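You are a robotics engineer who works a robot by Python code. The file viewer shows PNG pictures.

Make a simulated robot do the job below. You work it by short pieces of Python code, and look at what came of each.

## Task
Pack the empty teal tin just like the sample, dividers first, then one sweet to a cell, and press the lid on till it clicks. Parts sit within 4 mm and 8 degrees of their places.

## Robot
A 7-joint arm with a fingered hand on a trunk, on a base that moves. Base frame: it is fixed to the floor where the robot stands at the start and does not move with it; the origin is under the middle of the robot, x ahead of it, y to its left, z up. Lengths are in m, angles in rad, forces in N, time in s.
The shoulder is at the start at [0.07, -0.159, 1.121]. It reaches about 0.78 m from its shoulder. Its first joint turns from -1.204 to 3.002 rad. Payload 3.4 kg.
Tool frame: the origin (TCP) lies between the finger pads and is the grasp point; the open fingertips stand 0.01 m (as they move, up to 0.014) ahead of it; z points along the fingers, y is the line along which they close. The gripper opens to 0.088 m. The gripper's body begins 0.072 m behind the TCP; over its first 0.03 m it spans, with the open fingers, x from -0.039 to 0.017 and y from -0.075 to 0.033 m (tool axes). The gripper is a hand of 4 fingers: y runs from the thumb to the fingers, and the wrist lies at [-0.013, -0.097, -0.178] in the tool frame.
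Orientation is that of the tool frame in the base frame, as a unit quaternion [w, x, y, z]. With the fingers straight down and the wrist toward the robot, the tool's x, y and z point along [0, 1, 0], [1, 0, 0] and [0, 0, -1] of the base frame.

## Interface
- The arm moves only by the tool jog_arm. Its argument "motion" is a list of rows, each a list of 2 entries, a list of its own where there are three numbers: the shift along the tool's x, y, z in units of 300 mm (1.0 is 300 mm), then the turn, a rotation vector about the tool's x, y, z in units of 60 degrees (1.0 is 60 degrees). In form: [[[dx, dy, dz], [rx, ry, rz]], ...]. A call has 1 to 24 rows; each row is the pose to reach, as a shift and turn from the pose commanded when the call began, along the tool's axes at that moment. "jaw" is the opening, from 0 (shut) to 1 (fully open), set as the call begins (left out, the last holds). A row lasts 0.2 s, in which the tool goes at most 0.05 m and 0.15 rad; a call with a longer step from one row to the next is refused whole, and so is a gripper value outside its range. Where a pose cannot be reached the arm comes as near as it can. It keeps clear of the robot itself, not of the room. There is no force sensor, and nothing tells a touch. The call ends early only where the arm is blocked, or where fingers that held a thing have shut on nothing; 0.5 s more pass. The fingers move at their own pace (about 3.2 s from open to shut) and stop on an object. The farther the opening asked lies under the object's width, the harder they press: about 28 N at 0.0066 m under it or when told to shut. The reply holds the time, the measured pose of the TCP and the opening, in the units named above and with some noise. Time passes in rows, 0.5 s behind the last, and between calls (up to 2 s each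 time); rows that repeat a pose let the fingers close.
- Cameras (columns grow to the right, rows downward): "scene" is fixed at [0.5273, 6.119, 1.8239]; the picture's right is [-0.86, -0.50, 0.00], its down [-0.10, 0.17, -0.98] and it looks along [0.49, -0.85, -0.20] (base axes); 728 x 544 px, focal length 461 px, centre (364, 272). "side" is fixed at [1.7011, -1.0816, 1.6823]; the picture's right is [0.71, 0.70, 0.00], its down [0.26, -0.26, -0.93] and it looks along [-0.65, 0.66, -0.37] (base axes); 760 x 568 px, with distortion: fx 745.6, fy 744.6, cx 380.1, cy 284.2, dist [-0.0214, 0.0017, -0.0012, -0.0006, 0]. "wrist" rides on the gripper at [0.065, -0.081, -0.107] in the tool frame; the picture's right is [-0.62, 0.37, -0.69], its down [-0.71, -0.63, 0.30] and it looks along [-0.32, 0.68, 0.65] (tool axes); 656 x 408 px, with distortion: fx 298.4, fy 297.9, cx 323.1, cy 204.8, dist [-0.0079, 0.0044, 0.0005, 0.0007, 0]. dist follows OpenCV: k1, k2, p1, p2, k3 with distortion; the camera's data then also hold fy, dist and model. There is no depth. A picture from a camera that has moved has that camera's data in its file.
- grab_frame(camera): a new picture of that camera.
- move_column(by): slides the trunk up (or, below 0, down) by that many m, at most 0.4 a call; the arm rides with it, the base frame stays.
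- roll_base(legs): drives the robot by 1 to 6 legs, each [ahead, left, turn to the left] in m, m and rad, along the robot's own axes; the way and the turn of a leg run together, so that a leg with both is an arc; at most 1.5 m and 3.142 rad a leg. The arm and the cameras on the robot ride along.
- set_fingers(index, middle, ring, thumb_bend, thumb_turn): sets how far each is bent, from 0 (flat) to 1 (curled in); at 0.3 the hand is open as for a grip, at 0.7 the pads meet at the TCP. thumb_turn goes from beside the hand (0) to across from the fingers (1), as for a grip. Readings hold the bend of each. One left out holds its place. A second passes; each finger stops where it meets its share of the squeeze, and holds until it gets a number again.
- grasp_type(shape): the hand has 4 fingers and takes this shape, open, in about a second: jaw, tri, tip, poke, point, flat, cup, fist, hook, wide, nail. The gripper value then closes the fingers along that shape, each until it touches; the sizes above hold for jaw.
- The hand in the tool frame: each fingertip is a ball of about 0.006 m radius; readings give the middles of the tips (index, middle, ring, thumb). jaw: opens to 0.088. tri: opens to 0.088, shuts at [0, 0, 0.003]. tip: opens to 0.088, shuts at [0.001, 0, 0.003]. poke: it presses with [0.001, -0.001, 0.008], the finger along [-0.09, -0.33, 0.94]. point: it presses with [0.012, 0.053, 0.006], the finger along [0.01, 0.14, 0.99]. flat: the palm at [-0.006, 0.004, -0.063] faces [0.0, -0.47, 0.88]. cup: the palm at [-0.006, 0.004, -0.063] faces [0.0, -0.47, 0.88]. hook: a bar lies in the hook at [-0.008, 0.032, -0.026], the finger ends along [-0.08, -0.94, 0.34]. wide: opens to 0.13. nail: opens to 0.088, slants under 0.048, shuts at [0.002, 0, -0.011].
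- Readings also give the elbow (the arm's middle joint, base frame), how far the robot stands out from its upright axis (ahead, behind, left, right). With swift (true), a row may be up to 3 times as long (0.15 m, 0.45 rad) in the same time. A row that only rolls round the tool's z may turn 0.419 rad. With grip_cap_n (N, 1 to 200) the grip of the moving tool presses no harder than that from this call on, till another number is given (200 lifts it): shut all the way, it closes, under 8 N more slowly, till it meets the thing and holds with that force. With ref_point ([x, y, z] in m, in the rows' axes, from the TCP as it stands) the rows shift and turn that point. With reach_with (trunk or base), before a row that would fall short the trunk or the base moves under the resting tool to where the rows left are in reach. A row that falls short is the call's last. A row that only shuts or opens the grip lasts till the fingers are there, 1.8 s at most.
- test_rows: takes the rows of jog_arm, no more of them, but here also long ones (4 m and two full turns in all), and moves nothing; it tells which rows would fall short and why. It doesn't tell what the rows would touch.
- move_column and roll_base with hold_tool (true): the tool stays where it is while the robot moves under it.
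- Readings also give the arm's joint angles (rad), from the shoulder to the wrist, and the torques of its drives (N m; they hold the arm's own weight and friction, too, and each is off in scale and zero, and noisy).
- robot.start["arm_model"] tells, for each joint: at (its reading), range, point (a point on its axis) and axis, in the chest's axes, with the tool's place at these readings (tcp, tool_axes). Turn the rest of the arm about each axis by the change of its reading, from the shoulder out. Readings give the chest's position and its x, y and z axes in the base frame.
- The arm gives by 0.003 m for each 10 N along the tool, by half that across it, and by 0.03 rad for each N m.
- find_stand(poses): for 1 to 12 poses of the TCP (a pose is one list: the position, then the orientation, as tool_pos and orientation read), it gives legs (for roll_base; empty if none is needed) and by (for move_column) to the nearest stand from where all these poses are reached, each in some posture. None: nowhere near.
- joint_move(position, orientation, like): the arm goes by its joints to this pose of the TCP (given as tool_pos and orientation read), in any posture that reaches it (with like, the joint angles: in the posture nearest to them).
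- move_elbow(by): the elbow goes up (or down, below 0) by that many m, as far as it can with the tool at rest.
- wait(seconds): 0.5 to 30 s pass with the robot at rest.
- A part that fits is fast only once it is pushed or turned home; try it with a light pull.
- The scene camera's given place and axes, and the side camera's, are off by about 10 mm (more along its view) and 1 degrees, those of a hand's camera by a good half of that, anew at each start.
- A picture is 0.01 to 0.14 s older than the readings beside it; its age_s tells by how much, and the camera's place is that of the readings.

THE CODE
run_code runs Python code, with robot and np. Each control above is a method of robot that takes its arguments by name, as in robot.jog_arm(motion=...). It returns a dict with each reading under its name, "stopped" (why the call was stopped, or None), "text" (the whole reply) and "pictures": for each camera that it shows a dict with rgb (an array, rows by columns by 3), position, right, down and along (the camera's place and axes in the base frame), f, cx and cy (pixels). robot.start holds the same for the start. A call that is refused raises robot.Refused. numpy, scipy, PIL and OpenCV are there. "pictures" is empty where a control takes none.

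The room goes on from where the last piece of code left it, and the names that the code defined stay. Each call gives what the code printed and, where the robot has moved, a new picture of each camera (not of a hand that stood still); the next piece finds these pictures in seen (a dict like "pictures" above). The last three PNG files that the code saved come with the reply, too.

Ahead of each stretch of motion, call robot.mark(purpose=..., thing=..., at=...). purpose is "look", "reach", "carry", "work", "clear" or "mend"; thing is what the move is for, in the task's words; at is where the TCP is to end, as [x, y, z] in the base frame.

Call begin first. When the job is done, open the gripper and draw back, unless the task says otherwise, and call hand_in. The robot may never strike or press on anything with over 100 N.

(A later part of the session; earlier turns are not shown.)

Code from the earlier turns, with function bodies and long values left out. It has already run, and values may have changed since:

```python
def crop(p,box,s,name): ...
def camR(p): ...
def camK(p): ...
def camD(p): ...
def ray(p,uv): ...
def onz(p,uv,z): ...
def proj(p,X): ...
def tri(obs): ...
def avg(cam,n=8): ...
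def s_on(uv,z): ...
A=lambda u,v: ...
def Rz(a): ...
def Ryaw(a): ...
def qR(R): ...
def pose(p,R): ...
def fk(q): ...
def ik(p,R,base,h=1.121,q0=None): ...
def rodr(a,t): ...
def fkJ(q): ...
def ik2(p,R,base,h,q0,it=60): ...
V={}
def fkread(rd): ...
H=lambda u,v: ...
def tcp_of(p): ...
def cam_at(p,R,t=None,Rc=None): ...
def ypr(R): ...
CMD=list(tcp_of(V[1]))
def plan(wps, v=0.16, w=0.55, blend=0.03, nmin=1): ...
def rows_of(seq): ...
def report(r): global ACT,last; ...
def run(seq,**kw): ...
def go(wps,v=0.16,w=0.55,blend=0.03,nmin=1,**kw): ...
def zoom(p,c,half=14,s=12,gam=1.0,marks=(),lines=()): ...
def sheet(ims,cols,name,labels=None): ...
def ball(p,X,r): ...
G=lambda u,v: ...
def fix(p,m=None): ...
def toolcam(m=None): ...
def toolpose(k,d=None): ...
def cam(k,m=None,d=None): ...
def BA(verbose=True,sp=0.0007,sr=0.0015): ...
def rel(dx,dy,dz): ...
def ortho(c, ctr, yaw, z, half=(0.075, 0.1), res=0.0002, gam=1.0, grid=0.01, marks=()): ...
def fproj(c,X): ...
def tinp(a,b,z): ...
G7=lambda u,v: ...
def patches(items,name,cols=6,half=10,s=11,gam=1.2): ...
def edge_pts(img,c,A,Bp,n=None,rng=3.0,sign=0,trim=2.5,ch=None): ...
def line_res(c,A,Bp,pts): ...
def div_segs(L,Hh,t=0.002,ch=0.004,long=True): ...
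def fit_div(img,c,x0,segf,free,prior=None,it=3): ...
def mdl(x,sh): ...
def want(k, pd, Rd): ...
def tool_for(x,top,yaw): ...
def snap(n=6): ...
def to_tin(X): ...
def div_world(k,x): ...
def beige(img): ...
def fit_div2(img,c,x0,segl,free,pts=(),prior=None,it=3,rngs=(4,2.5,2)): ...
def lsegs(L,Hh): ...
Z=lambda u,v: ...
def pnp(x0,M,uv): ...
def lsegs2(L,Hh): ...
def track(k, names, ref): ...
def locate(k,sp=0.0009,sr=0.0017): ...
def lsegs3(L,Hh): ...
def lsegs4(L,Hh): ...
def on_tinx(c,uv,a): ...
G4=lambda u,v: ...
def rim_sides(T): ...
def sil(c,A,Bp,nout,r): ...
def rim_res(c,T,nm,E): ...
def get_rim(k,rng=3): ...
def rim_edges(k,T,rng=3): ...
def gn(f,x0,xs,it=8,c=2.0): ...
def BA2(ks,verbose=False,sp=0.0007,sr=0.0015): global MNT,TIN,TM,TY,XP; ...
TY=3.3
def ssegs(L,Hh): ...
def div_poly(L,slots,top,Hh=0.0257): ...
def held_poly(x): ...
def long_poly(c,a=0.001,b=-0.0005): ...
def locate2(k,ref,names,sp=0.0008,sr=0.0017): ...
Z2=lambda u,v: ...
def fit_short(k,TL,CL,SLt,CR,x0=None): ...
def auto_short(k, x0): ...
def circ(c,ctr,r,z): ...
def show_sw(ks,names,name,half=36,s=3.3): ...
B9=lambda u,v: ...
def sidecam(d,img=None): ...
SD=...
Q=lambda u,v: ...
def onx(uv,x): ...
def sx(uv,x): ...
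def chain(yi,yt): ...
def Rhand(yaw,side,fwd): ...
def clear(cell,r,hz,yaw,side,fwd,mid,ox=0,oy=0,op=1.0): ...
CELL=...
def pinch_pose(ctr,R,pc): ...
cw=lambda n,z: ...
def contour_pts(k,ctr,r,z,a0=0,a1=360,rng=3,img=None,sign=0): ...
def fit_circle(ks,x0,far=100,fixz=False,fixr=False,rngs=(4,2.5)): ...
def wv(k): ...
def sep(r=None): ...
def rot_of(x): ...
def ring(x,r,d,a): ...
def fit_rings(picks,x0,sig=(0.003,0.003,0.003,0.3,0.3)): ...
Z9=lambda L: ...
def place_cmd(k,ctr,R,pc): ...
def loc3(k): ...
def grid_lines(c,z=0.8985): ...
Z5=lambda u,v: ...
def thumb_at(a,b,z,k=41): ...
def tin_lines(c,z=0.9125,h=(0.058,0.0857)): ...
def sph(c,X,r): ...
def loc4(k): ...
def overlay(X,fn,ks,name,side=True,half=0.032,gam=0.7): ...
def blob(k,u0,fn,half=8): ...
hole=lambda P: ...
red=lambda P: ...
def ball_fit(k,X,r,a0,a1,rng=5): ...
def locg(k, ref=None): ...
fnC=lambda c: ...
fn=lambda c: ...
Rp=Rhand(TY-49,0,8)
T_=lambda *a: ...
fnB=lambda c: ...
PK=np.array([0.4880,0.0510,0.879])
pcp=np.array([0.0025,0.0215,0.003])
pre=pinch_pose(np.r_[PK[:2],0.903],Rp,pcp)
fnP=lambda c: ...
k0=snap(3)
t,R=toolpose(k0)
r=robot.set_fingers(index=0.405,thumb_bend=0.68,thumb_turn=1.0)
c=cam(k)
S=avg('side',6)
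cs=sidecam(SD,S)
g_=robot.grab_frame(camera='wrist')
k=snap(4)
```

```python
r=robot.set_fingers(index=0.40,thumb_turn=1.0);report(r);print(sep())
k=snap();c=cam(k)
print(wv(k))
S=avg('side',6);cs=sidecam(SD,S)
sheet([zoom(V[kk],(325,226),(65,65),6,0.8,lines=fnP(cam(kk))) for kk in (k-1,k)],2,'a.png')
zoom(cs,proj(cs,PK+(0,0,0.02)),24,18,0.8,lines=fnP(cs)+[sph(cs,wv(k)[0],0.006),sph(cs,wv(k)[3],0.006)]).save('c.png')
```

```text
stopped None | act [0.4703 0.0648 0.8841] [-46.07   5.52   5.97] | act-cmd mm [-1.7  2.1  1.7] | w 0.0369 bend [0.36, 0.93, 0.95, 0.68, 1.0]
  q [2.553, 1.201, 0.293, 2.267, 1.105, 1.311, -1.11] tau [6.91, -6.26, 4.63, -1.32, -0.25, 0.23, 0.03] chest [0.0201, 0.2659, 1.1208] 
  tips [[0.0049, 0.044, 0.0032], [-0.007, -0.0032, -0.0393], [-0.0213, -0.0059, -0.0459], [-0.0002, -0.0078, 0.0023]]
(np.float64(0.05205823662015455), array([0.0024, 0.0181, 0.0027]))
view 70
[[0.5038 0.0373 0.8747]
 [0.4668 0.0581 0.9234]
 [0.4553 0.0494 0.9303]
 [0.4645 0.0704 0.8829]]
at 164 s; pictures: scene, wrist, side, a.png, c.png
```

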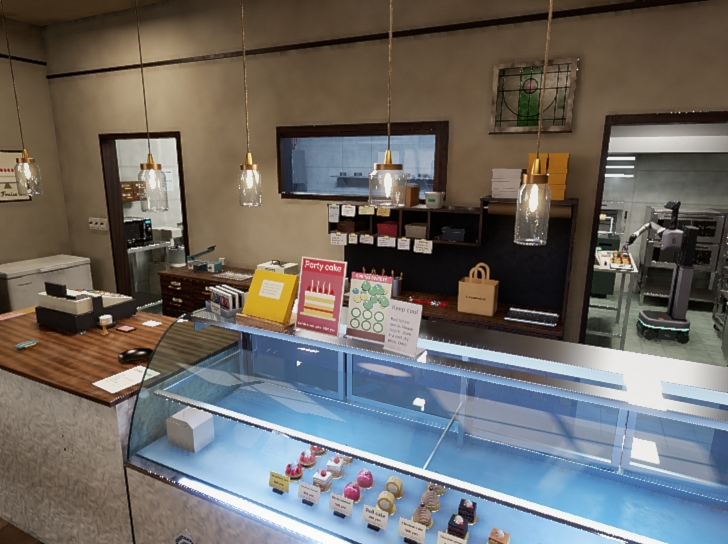

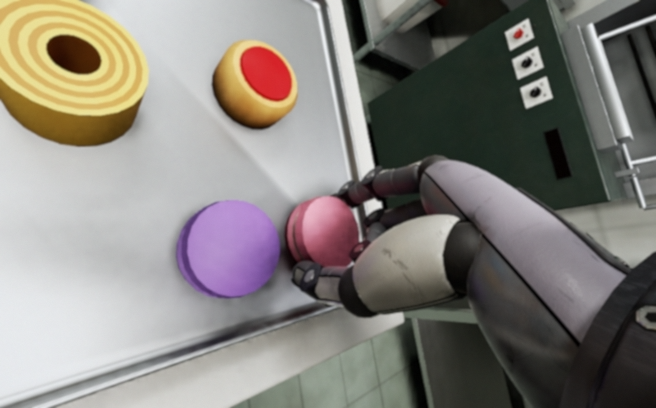

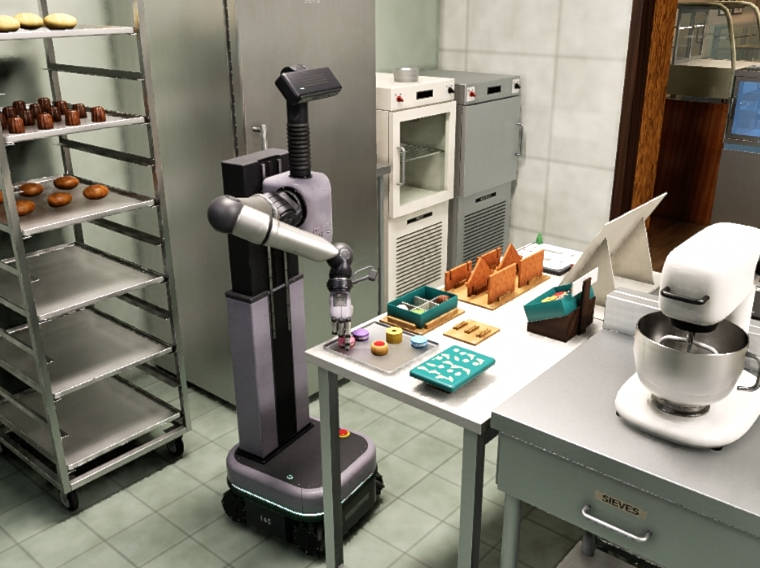

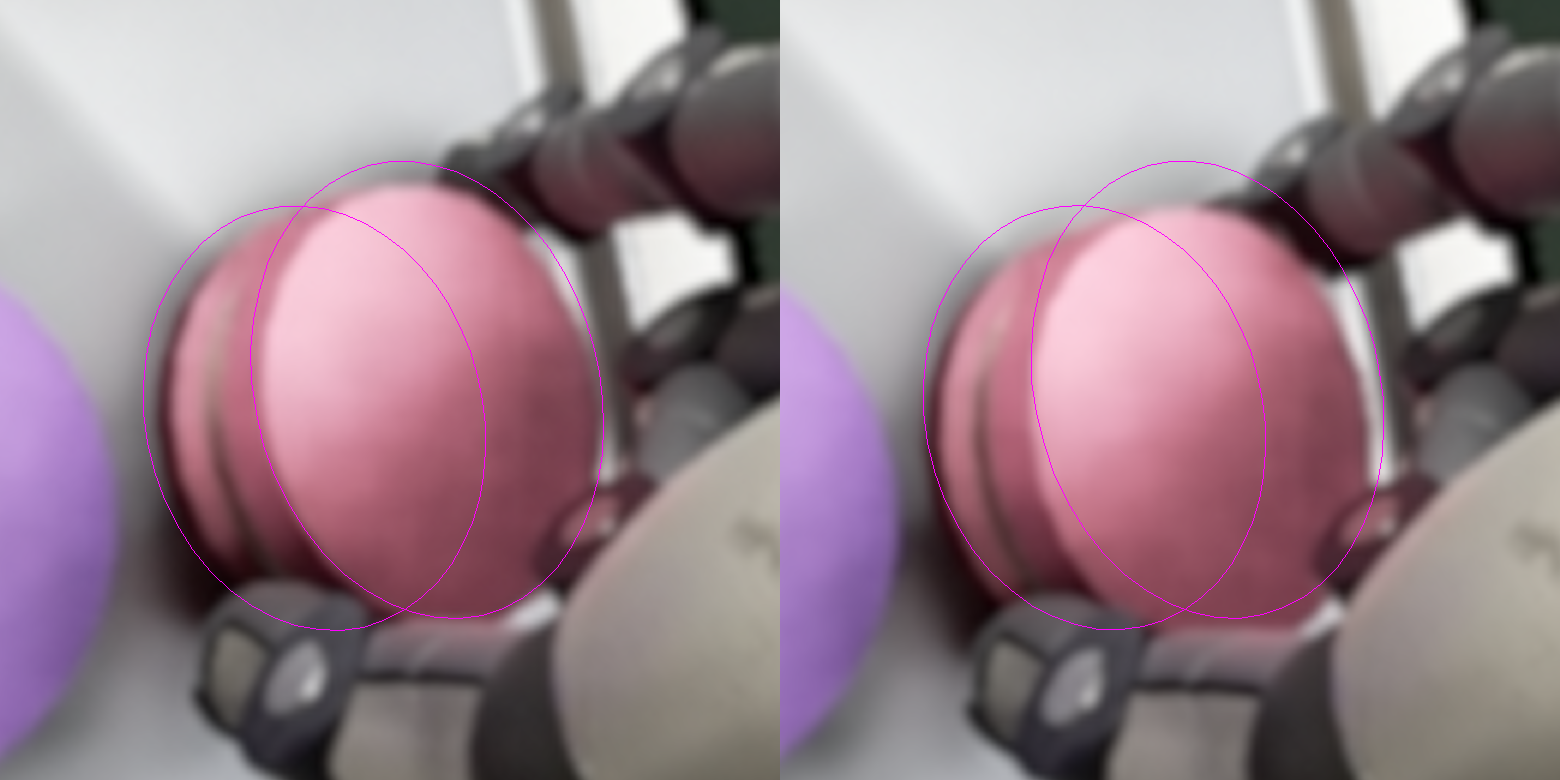

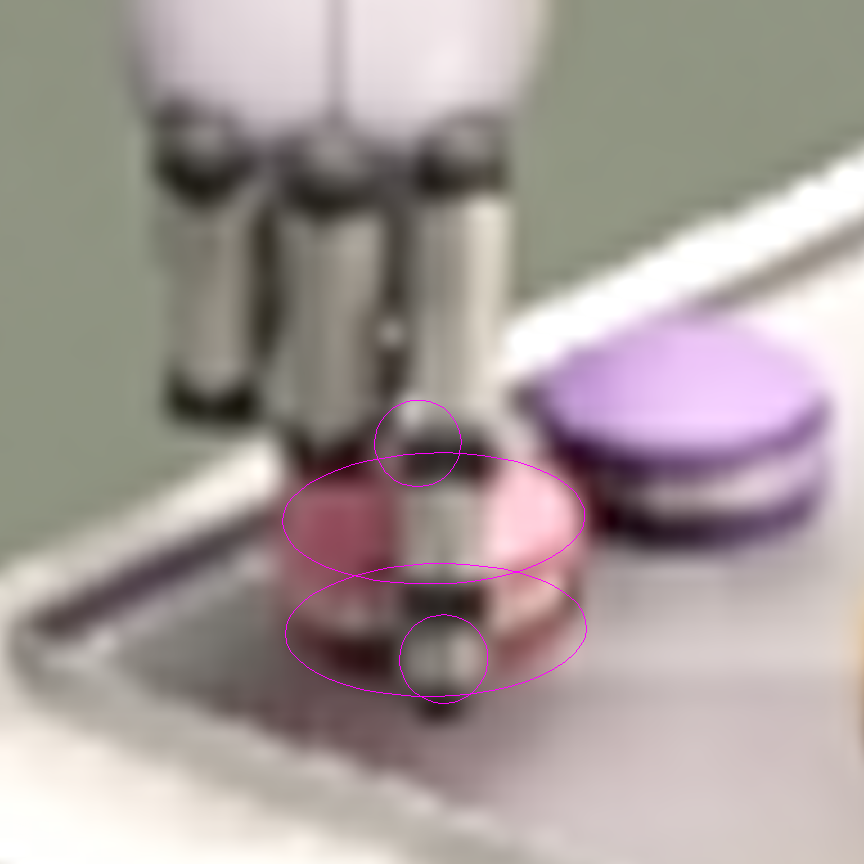

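```python
p0,Rc=CMD[0].copy(),CMD[1].copy()
robot.mark(purpose='carry',thing='pink macaron',at=list(map(float,pinch_pose(cw('pink',0.892),Rp,pcp)[0])))
r=run([(p0+(0,0,h),Rc) for h in (0.001,0.004,0.009,0.016,0.024,0.031,0.035)]);print(sep())
k=snap();c=cam(k);t,R=toolpose(k)
S=avg('side',8);cs=sidecam(SD,S)
PCP=np.array([0.0022,0.0185,0.003]);X=t+R@PCP
t70,R70=toolpose(70);dz=(t70+R70@PCP)[2];print(dz)
fn=lambda c:[circ(c,X,0.0203,X[2]+0.870-dz),circ(c,X,0.0203,X[2]+0.886-dz)]
sheet([zoom(V[kk],(325,226),(65,65),6,0.8,lines=fn(c)) for kk in (k-1,k)],2,'a.png')
zoom(cs,proj(cs,X),20,20,0.8,lines=fn(cs)+[sph(cs,wv(k)[0],0.006),sph(cs,wv(k)[3],0.006)]).save('c.png')
```

```text
stopped None | act [0.4721 0.0645 0.9197] [-46.03   5.49   6.06] | act-cmd mm [0.1 1.8 2.3] | w 0.0349 bend [0.38, 0.93, 0.95, 0.69, 1.0]
  q [2.665, 1.229, 0.319, 2.272, 1.196, 1.395, -1.194] tau [7.17, -7.18, 4.94, -1.38, -0.22, 0.26, 0.07] chest [0.0201, 0.2658, 1.1207] 
  tips [[0.0035, 0.0411, 0.0026], [-0.007, -0.0032, -0.0393], [-0.0213, -0.0059, -0.0459], [-0.0003, -0.0091, 0.0031]]
(np.float64(0.05034610213313439), array([0.0016, 0.016 , 0.0029]))
view 71
0.8785349312286144
at 166 s; pictures: scene, wrist, side, a.png, c.png
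```

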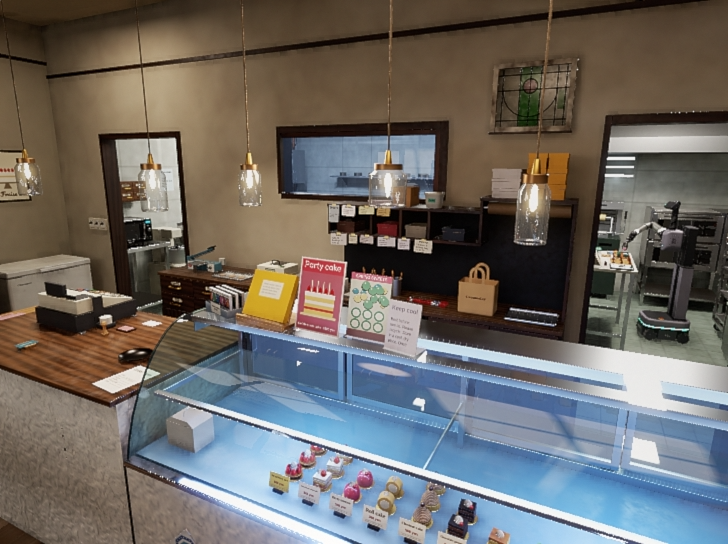

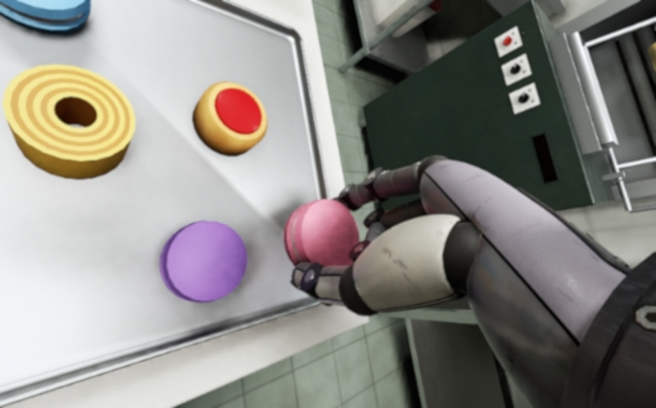

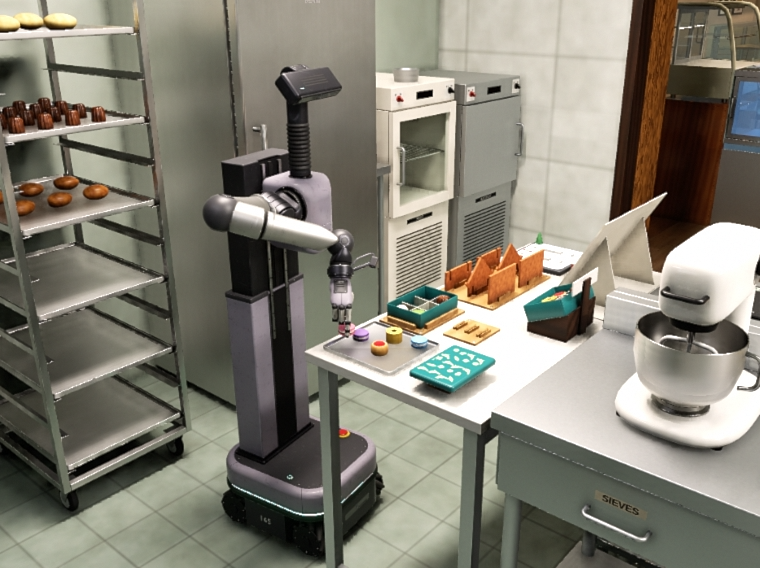

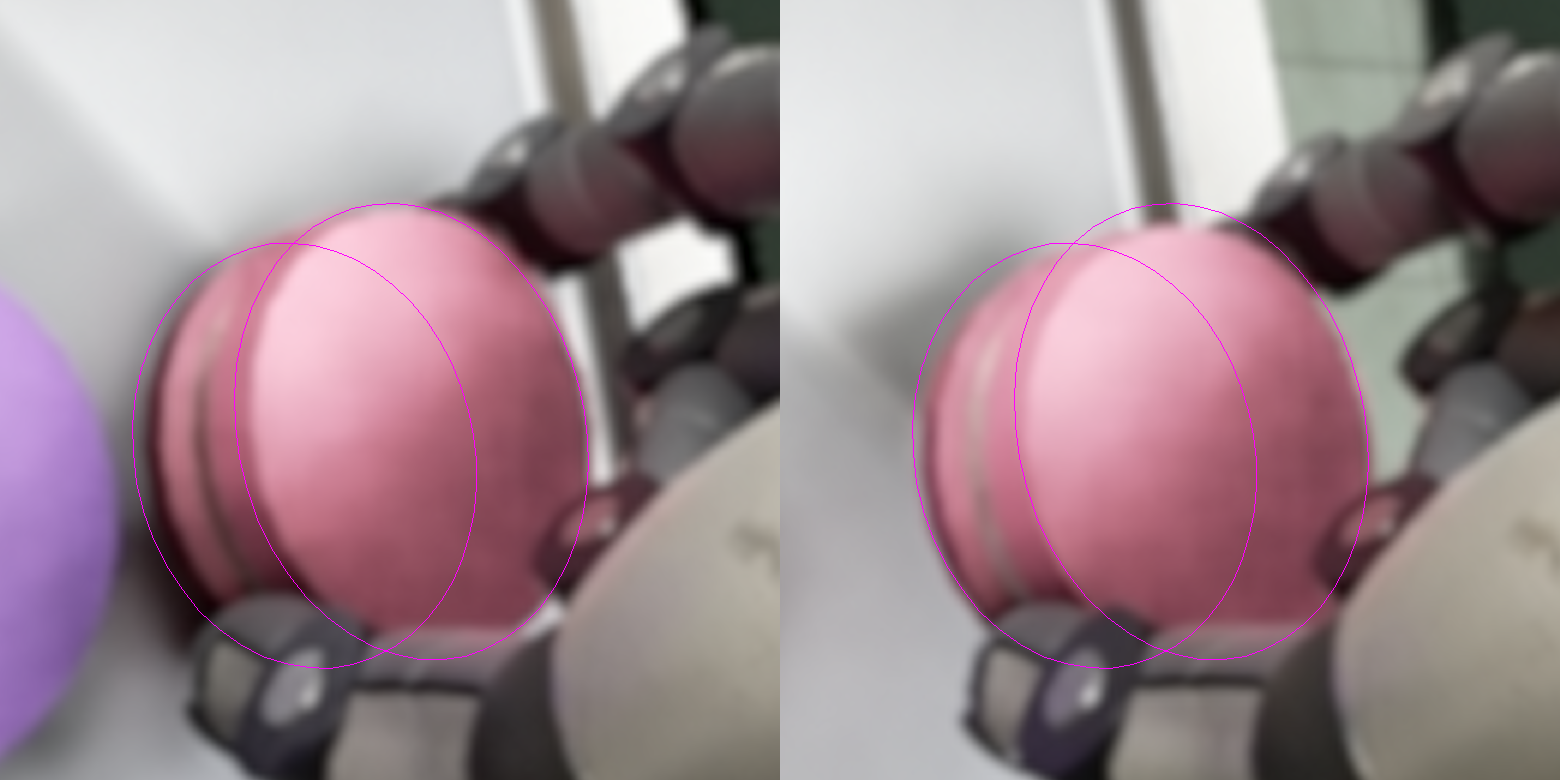

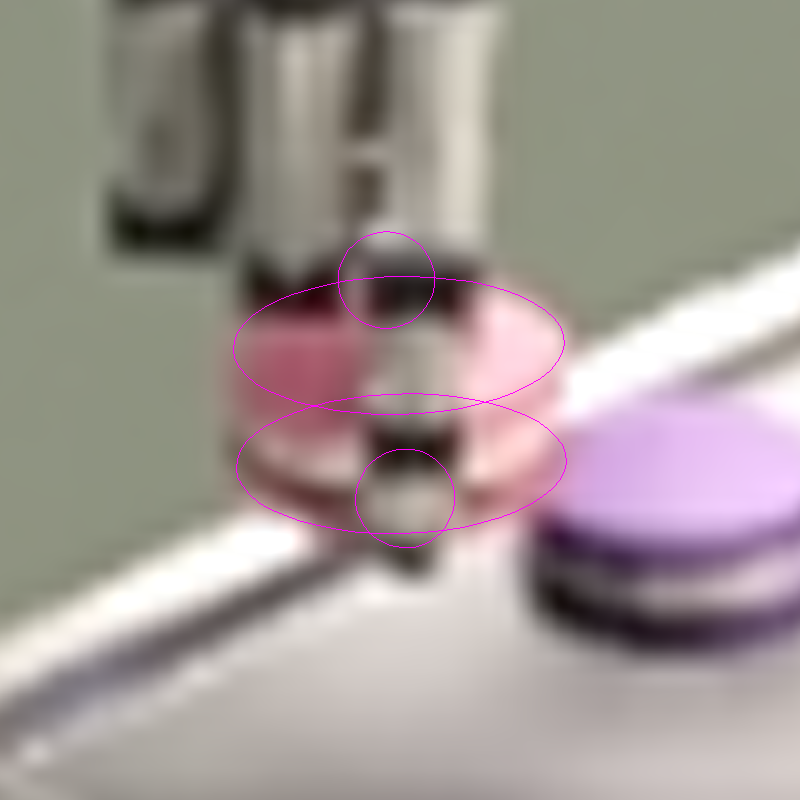

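```python
TOFF=np.array([-0.0016,0.0005])
def cwo(n,z,dx=0,dy=0): return tinp((CELL[n][0]+dx)/1e3+TOFF[0],(CELL[n][1]+dy)/1e3+TOFF[1],z)
PCP=np.array([0.0013,0.0183,0.003])
a=pinch_pose(cwo('pink',0.942),Rp,PCP);b=pinch_pose(cwo('pink',0.916),Rp,PCP)
go([(CMD[0]+(0.006,0.05,0.028),Rp),a,b],v=0.12,blend=0.012);print(sep())
k=snap();track(k,['rackS','bS2','rackNR'],61);locate(k);c=cam(k);t,R=toolpose(k)
print((to_tin(wv(k))-np.r_[TOFF,0])*1e3,(to_tin(t+R@PCP)-np.r_[TOFF,0])*1e3)
X=t+R@PCP
sheet([zoom(V[kk],(325,226),(65,65),6,0.8,lines=fn(c)) for kk in (k-1,k)],2,'a.png')
ortho(c,tinp(*TOFF,0)[:2],TY,0.8985,half=(0.07,0.1),res=0.00015,gam=0.7).save('b.png')
```

```text
stopped None | act [0.5123 0.3402 0.9224] [-46.09   5.69   5.87] | act-cmd mm [1.  2.2 3. ] | w 0.0351 bend [0.38, 0.93, 0.95, 0.69, 1.0]
  q [2.119, 0.222, 0.881, 1.707, 1.681, 1.337, -0.831] tau [12.18, 0.91, 3.97, -2.96, -0.29, 0.24, 0.06] chest [0.0207, 0.2661, 1.1195] 
  tips [[0.0035, 0.0411, 0.0026], [-0.007, -0.0032, -0.0393], [-0.0213, -0.0059, -0.0459], [-0.0003, -0.0091, 0.0031]]
(np.float64(0.05034610213313439), array([0.0016, 0.016 , 0.0029]))
view 72
rackS 0.98 [1.  0.6]; bS2 0.98 [1.4 0.4]; rackNR 1.0 [0.2 0.4]; 
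DV [ 0.   0.6  0.5 -0.3 -0.2  0.4] rms 0.21569161823885158 true-cmd [1.  2.8 3.5]
[[ 45.2324 -14.6795 914.4889]
 [ 12.4675   7.0933 962.2462]
 [  0.5261  -0.9613 969.1648]
 [  9.7612  20.4303 921.1091]] [ 28.7477   0.9747 917.3246]
at 169 s; pictures: scene, wrist, side, a.png, b.png
```

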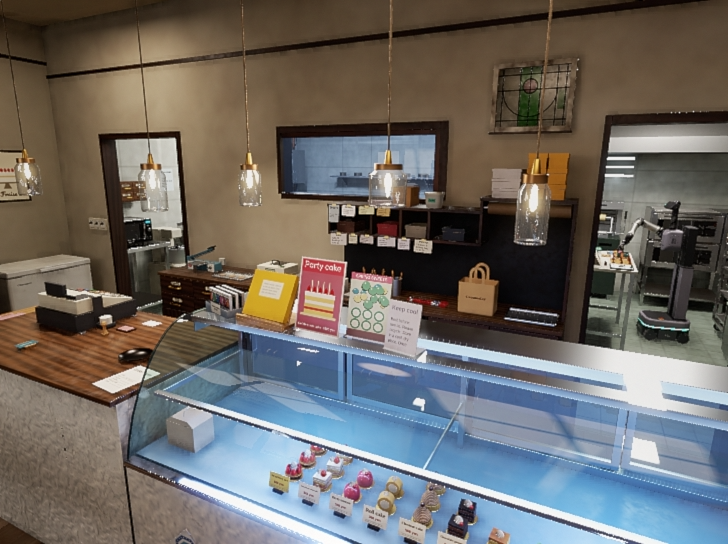

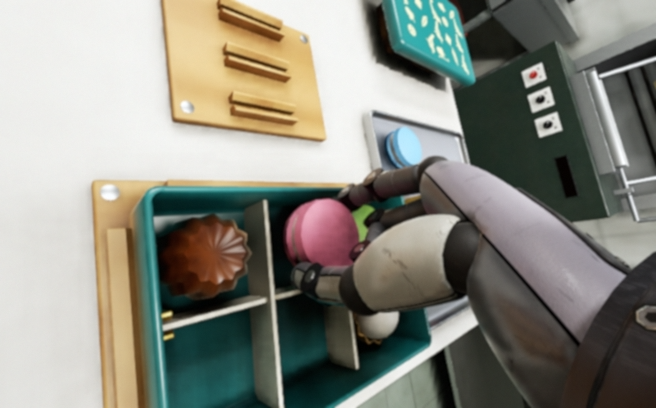

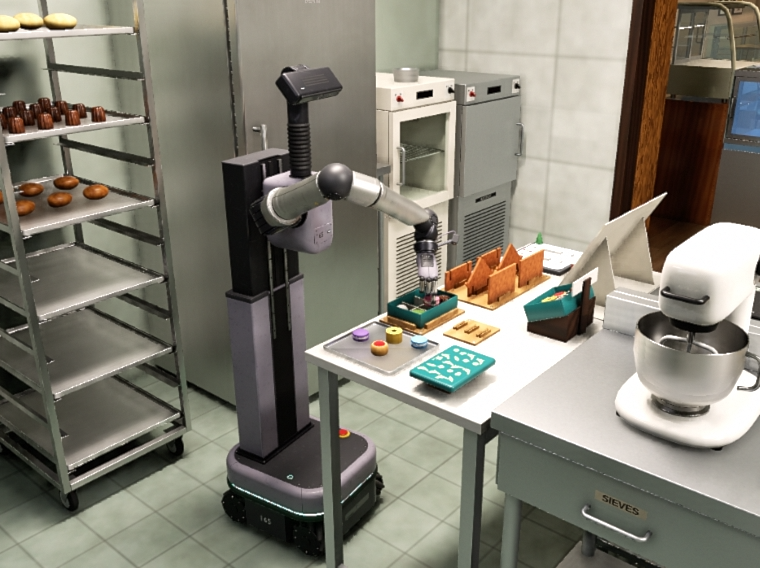

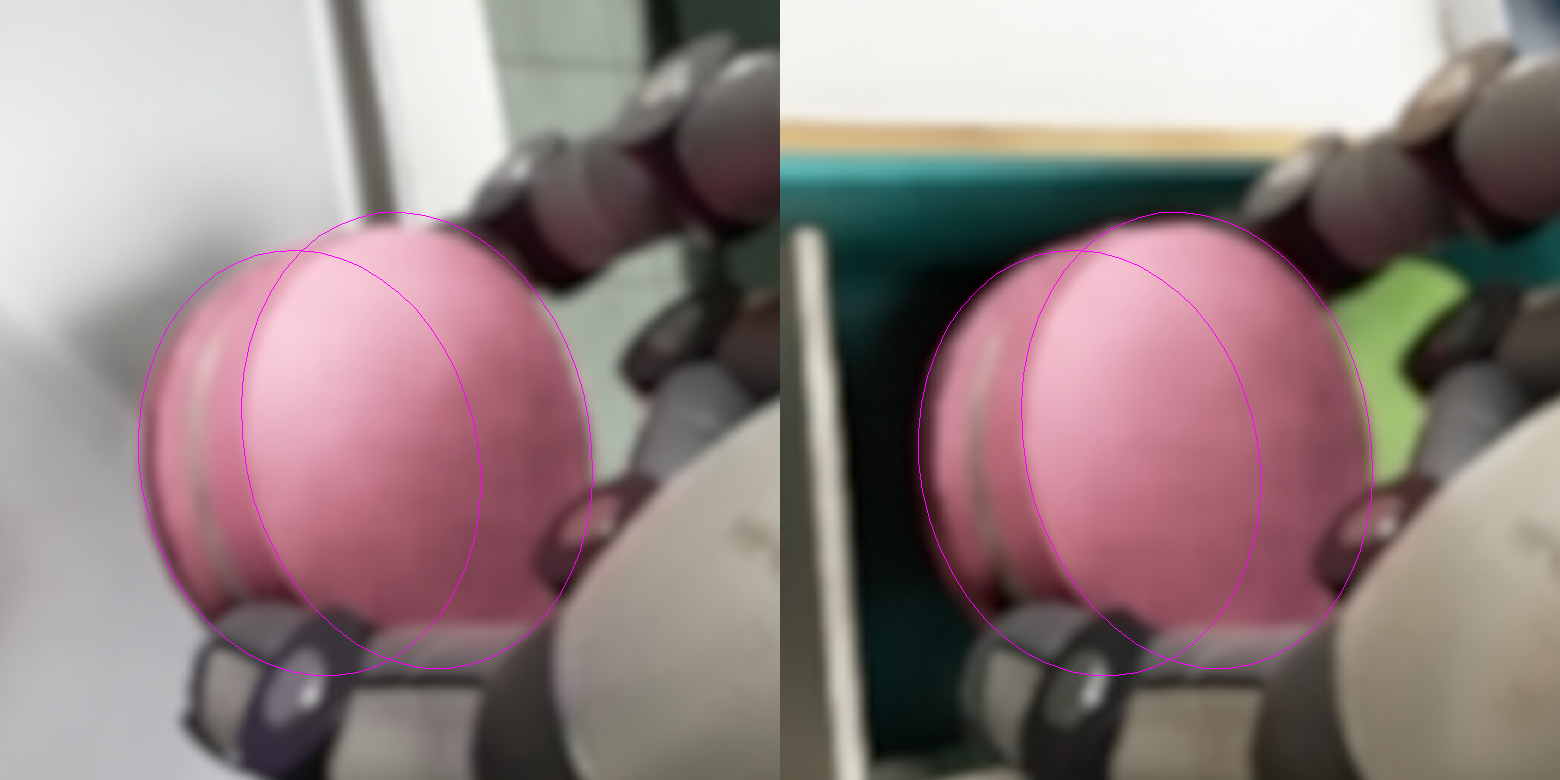

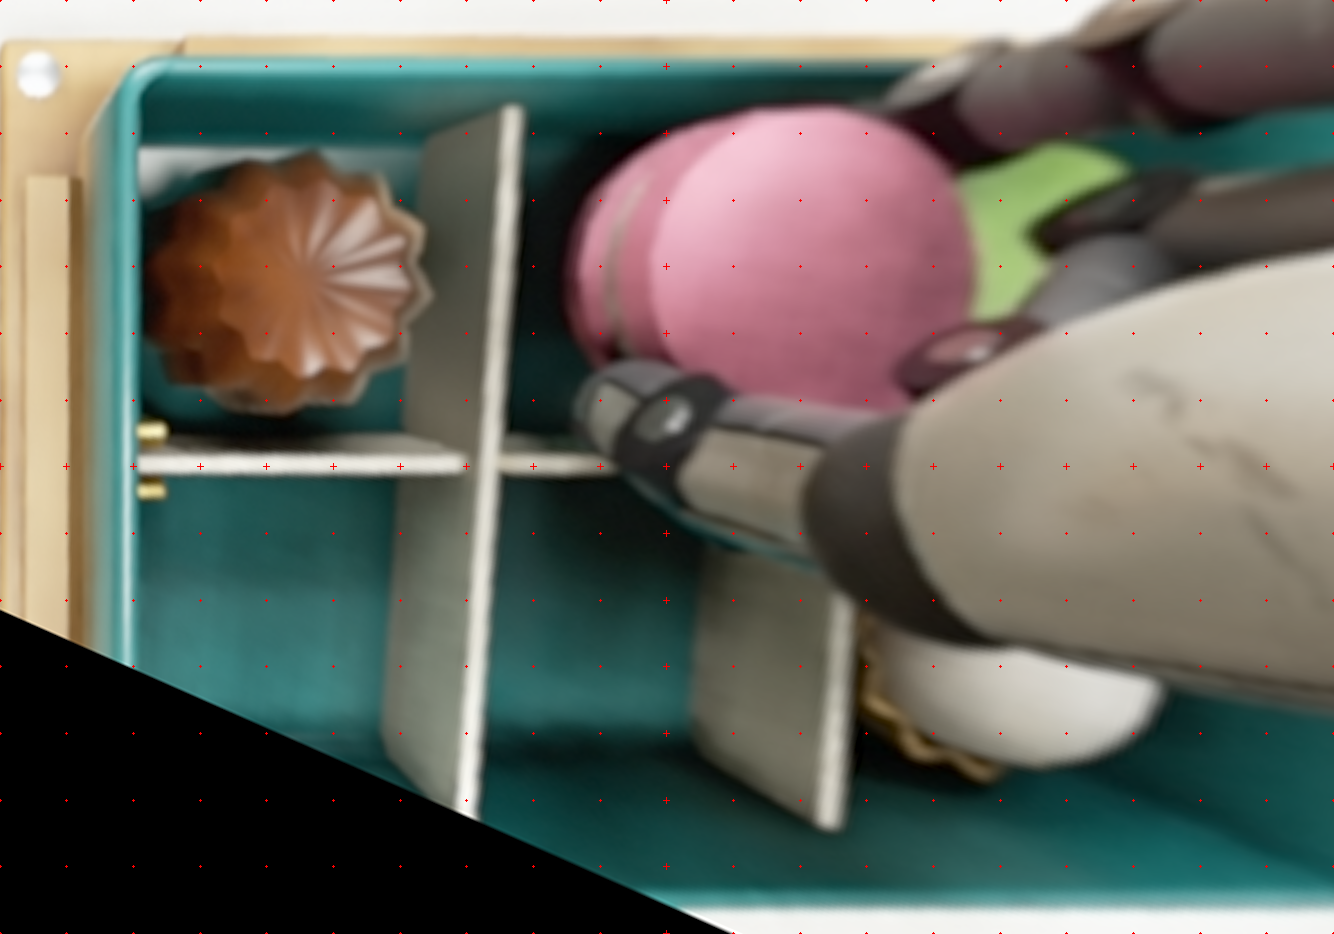

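```python
p0,Rc=CMD[0].copy(),CMD[1].copy()
go([(p0+T_(-0.2,-2.0,-8),Rc),(p0+T_(-0.2,-2.0,-25),Rc)],v=0.03,blend=0.003);print(sep())
k=snap();track(k,['rackS','bS2','rackNR'],72);locate(k);c=cam(k);t,R=toolpose(k)
print((to_tin(wv(k))-np.r_[TOFF,0])*1e3,(to_tin(t+R@PCP)-np.r_[TOFF,0])*1e3)
X=t+R@PCP
sheet([zoom(V[kk],(325,226),(65,85),6,0.7,lines=fn(c)) for kk in (k-1,k)],2,'a.png')
ortho(c,tinp(*TOFF,0)[:2],TY,0.8985,half=(0.07,0.1),res=0.00015,gam=0.7).save('b.png')
```

```text
stopped None | act [0.5112 0.3399 0.8975] [-46.16   5.47   5.91] | act-cmd mm [-0.1  3.9  3.1] | w 0.0351 bend [0.38, 0.93, 0.95, 0.69, 1.0]
  q [2.073, 0.208, 0.852, 1.709, 1.641, 1.299, -0.791] tau [12.33, 0.57, 3.97, -2.86, -0.28, 0.21, 0.06] chest [0.0207, 0.2661, 1.1195] 
  tips [[0.0035, 0.0411, 0.0026], [-0.007, -0.0032, -0.0393], [-0.0213, -0.0059, -0.0459], [-0.0003, -0.0091, 0.0031]]
(np.float64(0.05034610213313439), array([0.0016, 0.016 , 0.0029]))
view 73
rackS 0.99 [-0.6  0.8]; bS2 0.99 [-1.4  1. ]; rackNR 1.0 [-0.2  0.8]; 
DV [ 0.5 -0.4  0.1 -0.4 -0.1  0.9] rms 0.25638318387386533 true-cmd [0.5 3.5 3.2]
[[ 44.5162 -16.0566 889.3455]
 [ 11.6104   5.7449 936.9926]
 [ -0.3647  -2.297  943.8677]
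 [  9.0639  19.094  895.8492]] [ 28.0404  -0.3834 892.127 ]
at 171 s; pictures: scene, wrist, side, a.png, b.png
```

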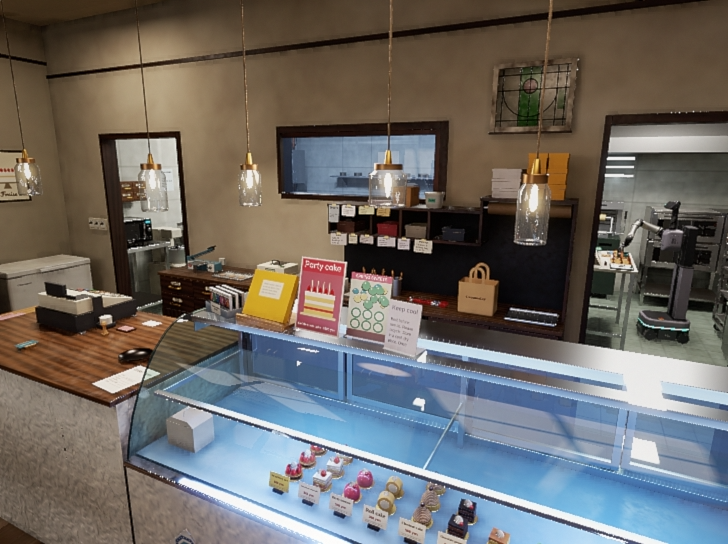

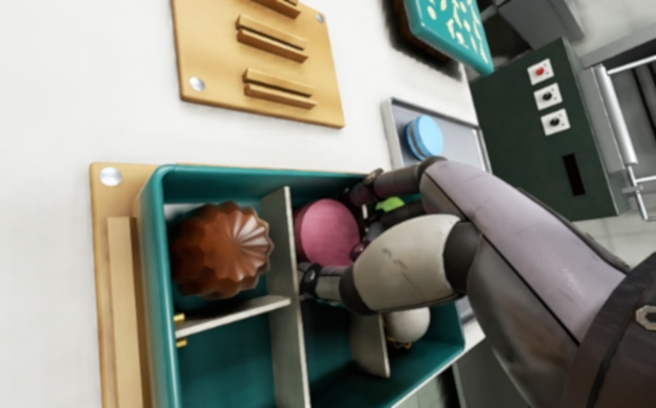

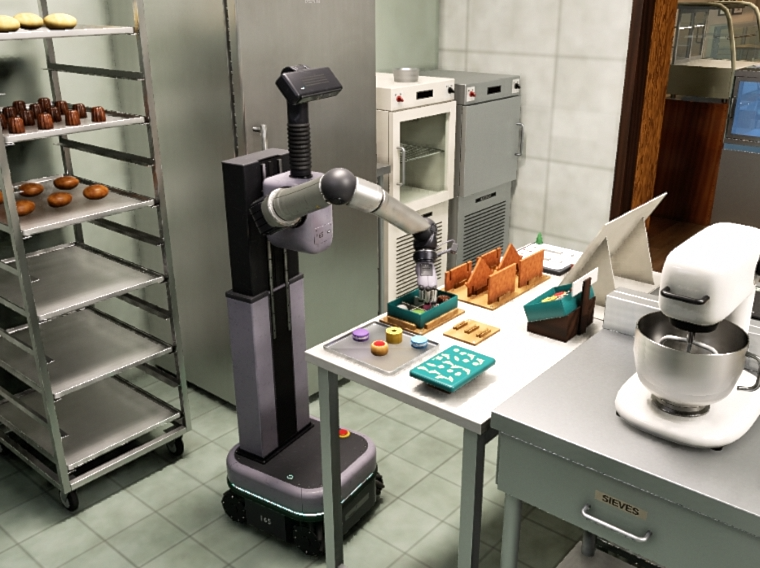

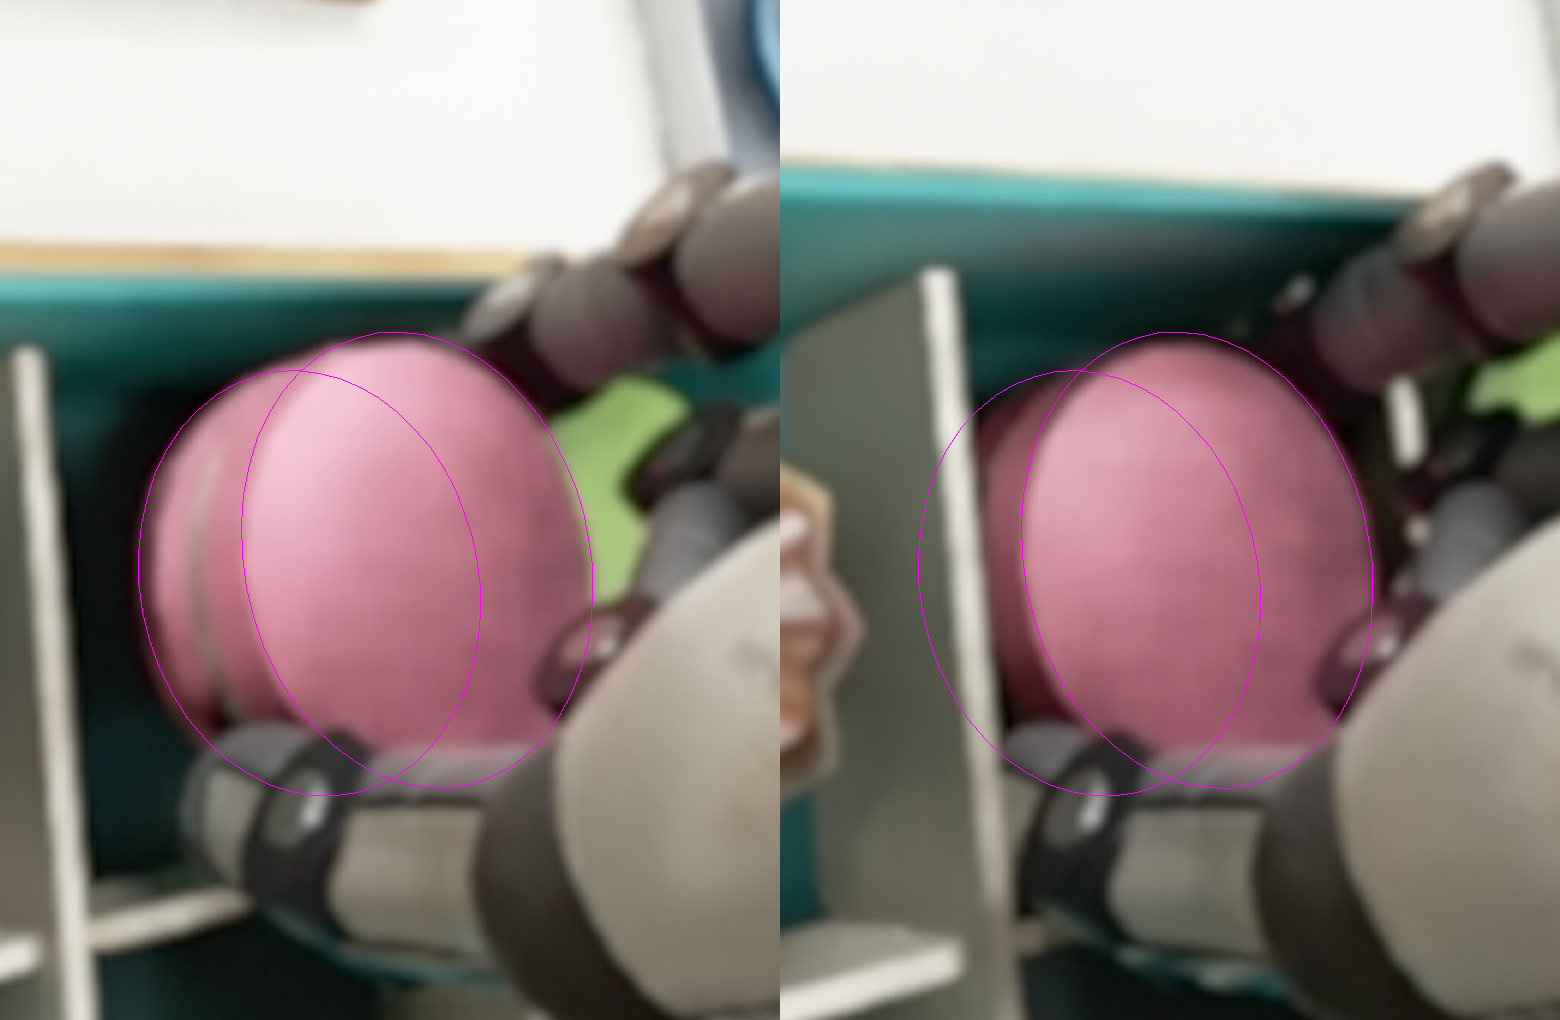

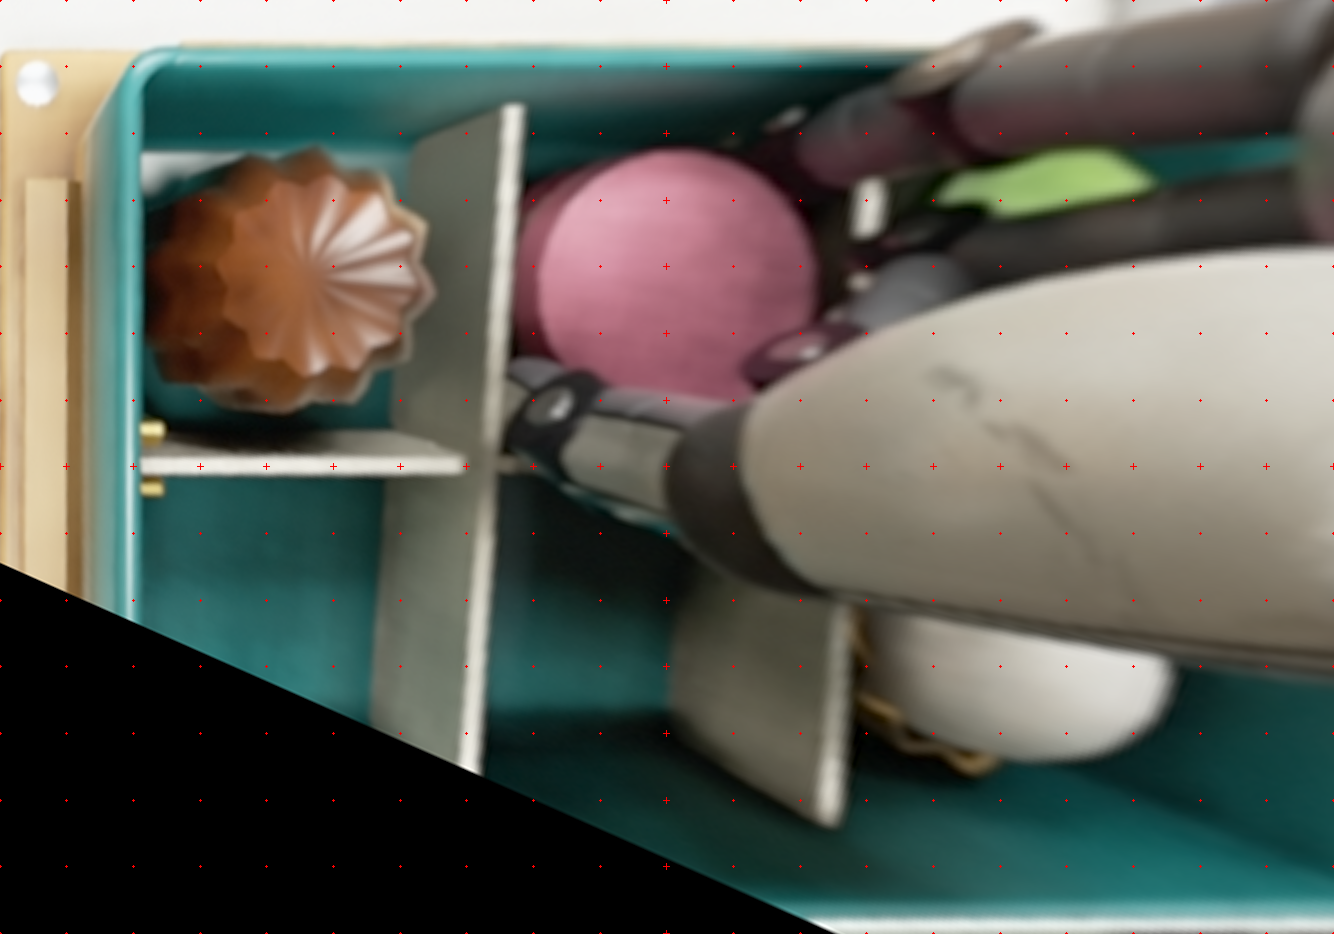

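```python
p0,Rc=CMD[0].copy(),CMD[1].copy()
run([(p0+T_(-0.3,0,-1.5),Rc),(p0+T_(-0.5,0,-3),Rc)])
robot.mark(purpose='clear',thing='pink macaron',at=list(map(float,CMD[0]+(0,0,0.045))))
r=robot.set_fingers(index=0.315,thumb_bend=0.665,thumb_turn=1.0);report(r);print(sep())
k=snap();track(k,['rackS','bS2','rackNR'],73);locate(k);c=cam(k);t,R=toolpose(k)
print((to_tin(wv(k))-np.r_[TOFF,0])*1e3,(to_tin(t+R@PCP)-np.r_[TOFF,0])*1e3)
X=cwo('pink',0.8863)
sheet([zoom(V[kk],(325,226),(65,85),6,0.7,lines=fn(c)) for kk in (k-1,k)],2,'a.png')
ortho(c,tinp(*TOFF,0)[:2],TY,0.8985,half=(0.07,0.1),res=0.00015,gam=0.7).save('b.png')
```

```text
stopped None | act [0.5106 0.3404 0.8944] [-46.08   5.57   5.82] | act-cmd mm [-0.1  4.5  2.9] | w 0.0351 bend [0.38, 0.93, 0.95, 0.69, 1.0]
  q [2.07, 0.206, 0.85, 1.71, 1.637, 1.295, -0.785] tau [11.87, -0.14, 4.04, -2.9, -0.24, 0.25, 0.06] chest [0.0208, 0.2661, 1.1195] 
  tips [[0.0035, 0.0411, 0.0026], [-0.007, -0.0032, -0.0393], [-0.0213, -0.0059, -0.0459], [-0.0003, -0.0091, 0.0031]]
stopped None | act [0.5106 0.3397 0.895 ] [-46.13   5.59   5.89] | act-cmd mm [-0.1  3.8  3.5] | w 0.0405 bend [0.34, 0.93, 0.95, 0.66, 1.0]
  q [2.07, 0.204, 0.85, 1.709, 1.639, 1.295, -0.785] tau [11.29, 0.01, 3.58, -2.41, 0.12, 0.54, -0.13] chest [0.021, 0.2664, 1.1195] 
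  tips [[0.0037, 0.0455, 0.0032], [-0.007, -0.0032, -0.0393], [-0.0213, -0.0059, -0.0459], [-0.0016, -0.0097, 0.0026]]
(np.float64(0.05545710053726213), array([0.0011, 0.0179, 0.0029]))
view 74
rackS 1.0 [0.6 1.8]; bS2 0.99 [1.2 2.2]; rackNR 1.0 [0.2 1. ]; 
DV [ 0.8  0.4  0.3 -0.2 -0.1  0. ] rms 0.21853532593804859 true-cmd [0.7 4.2 3.8]
[[ 47.178  -18.4324 885.6325]
 [ 11.422    6.4605 934.5639]
 [ -0.5394  -1.5823 941.4616]
 [  7.4668  19.3617 894.0061]] [ 27.7614   0.3395 889.6642]
at 173 s; pictures: scene, wrist, side, a.png, b.png
```

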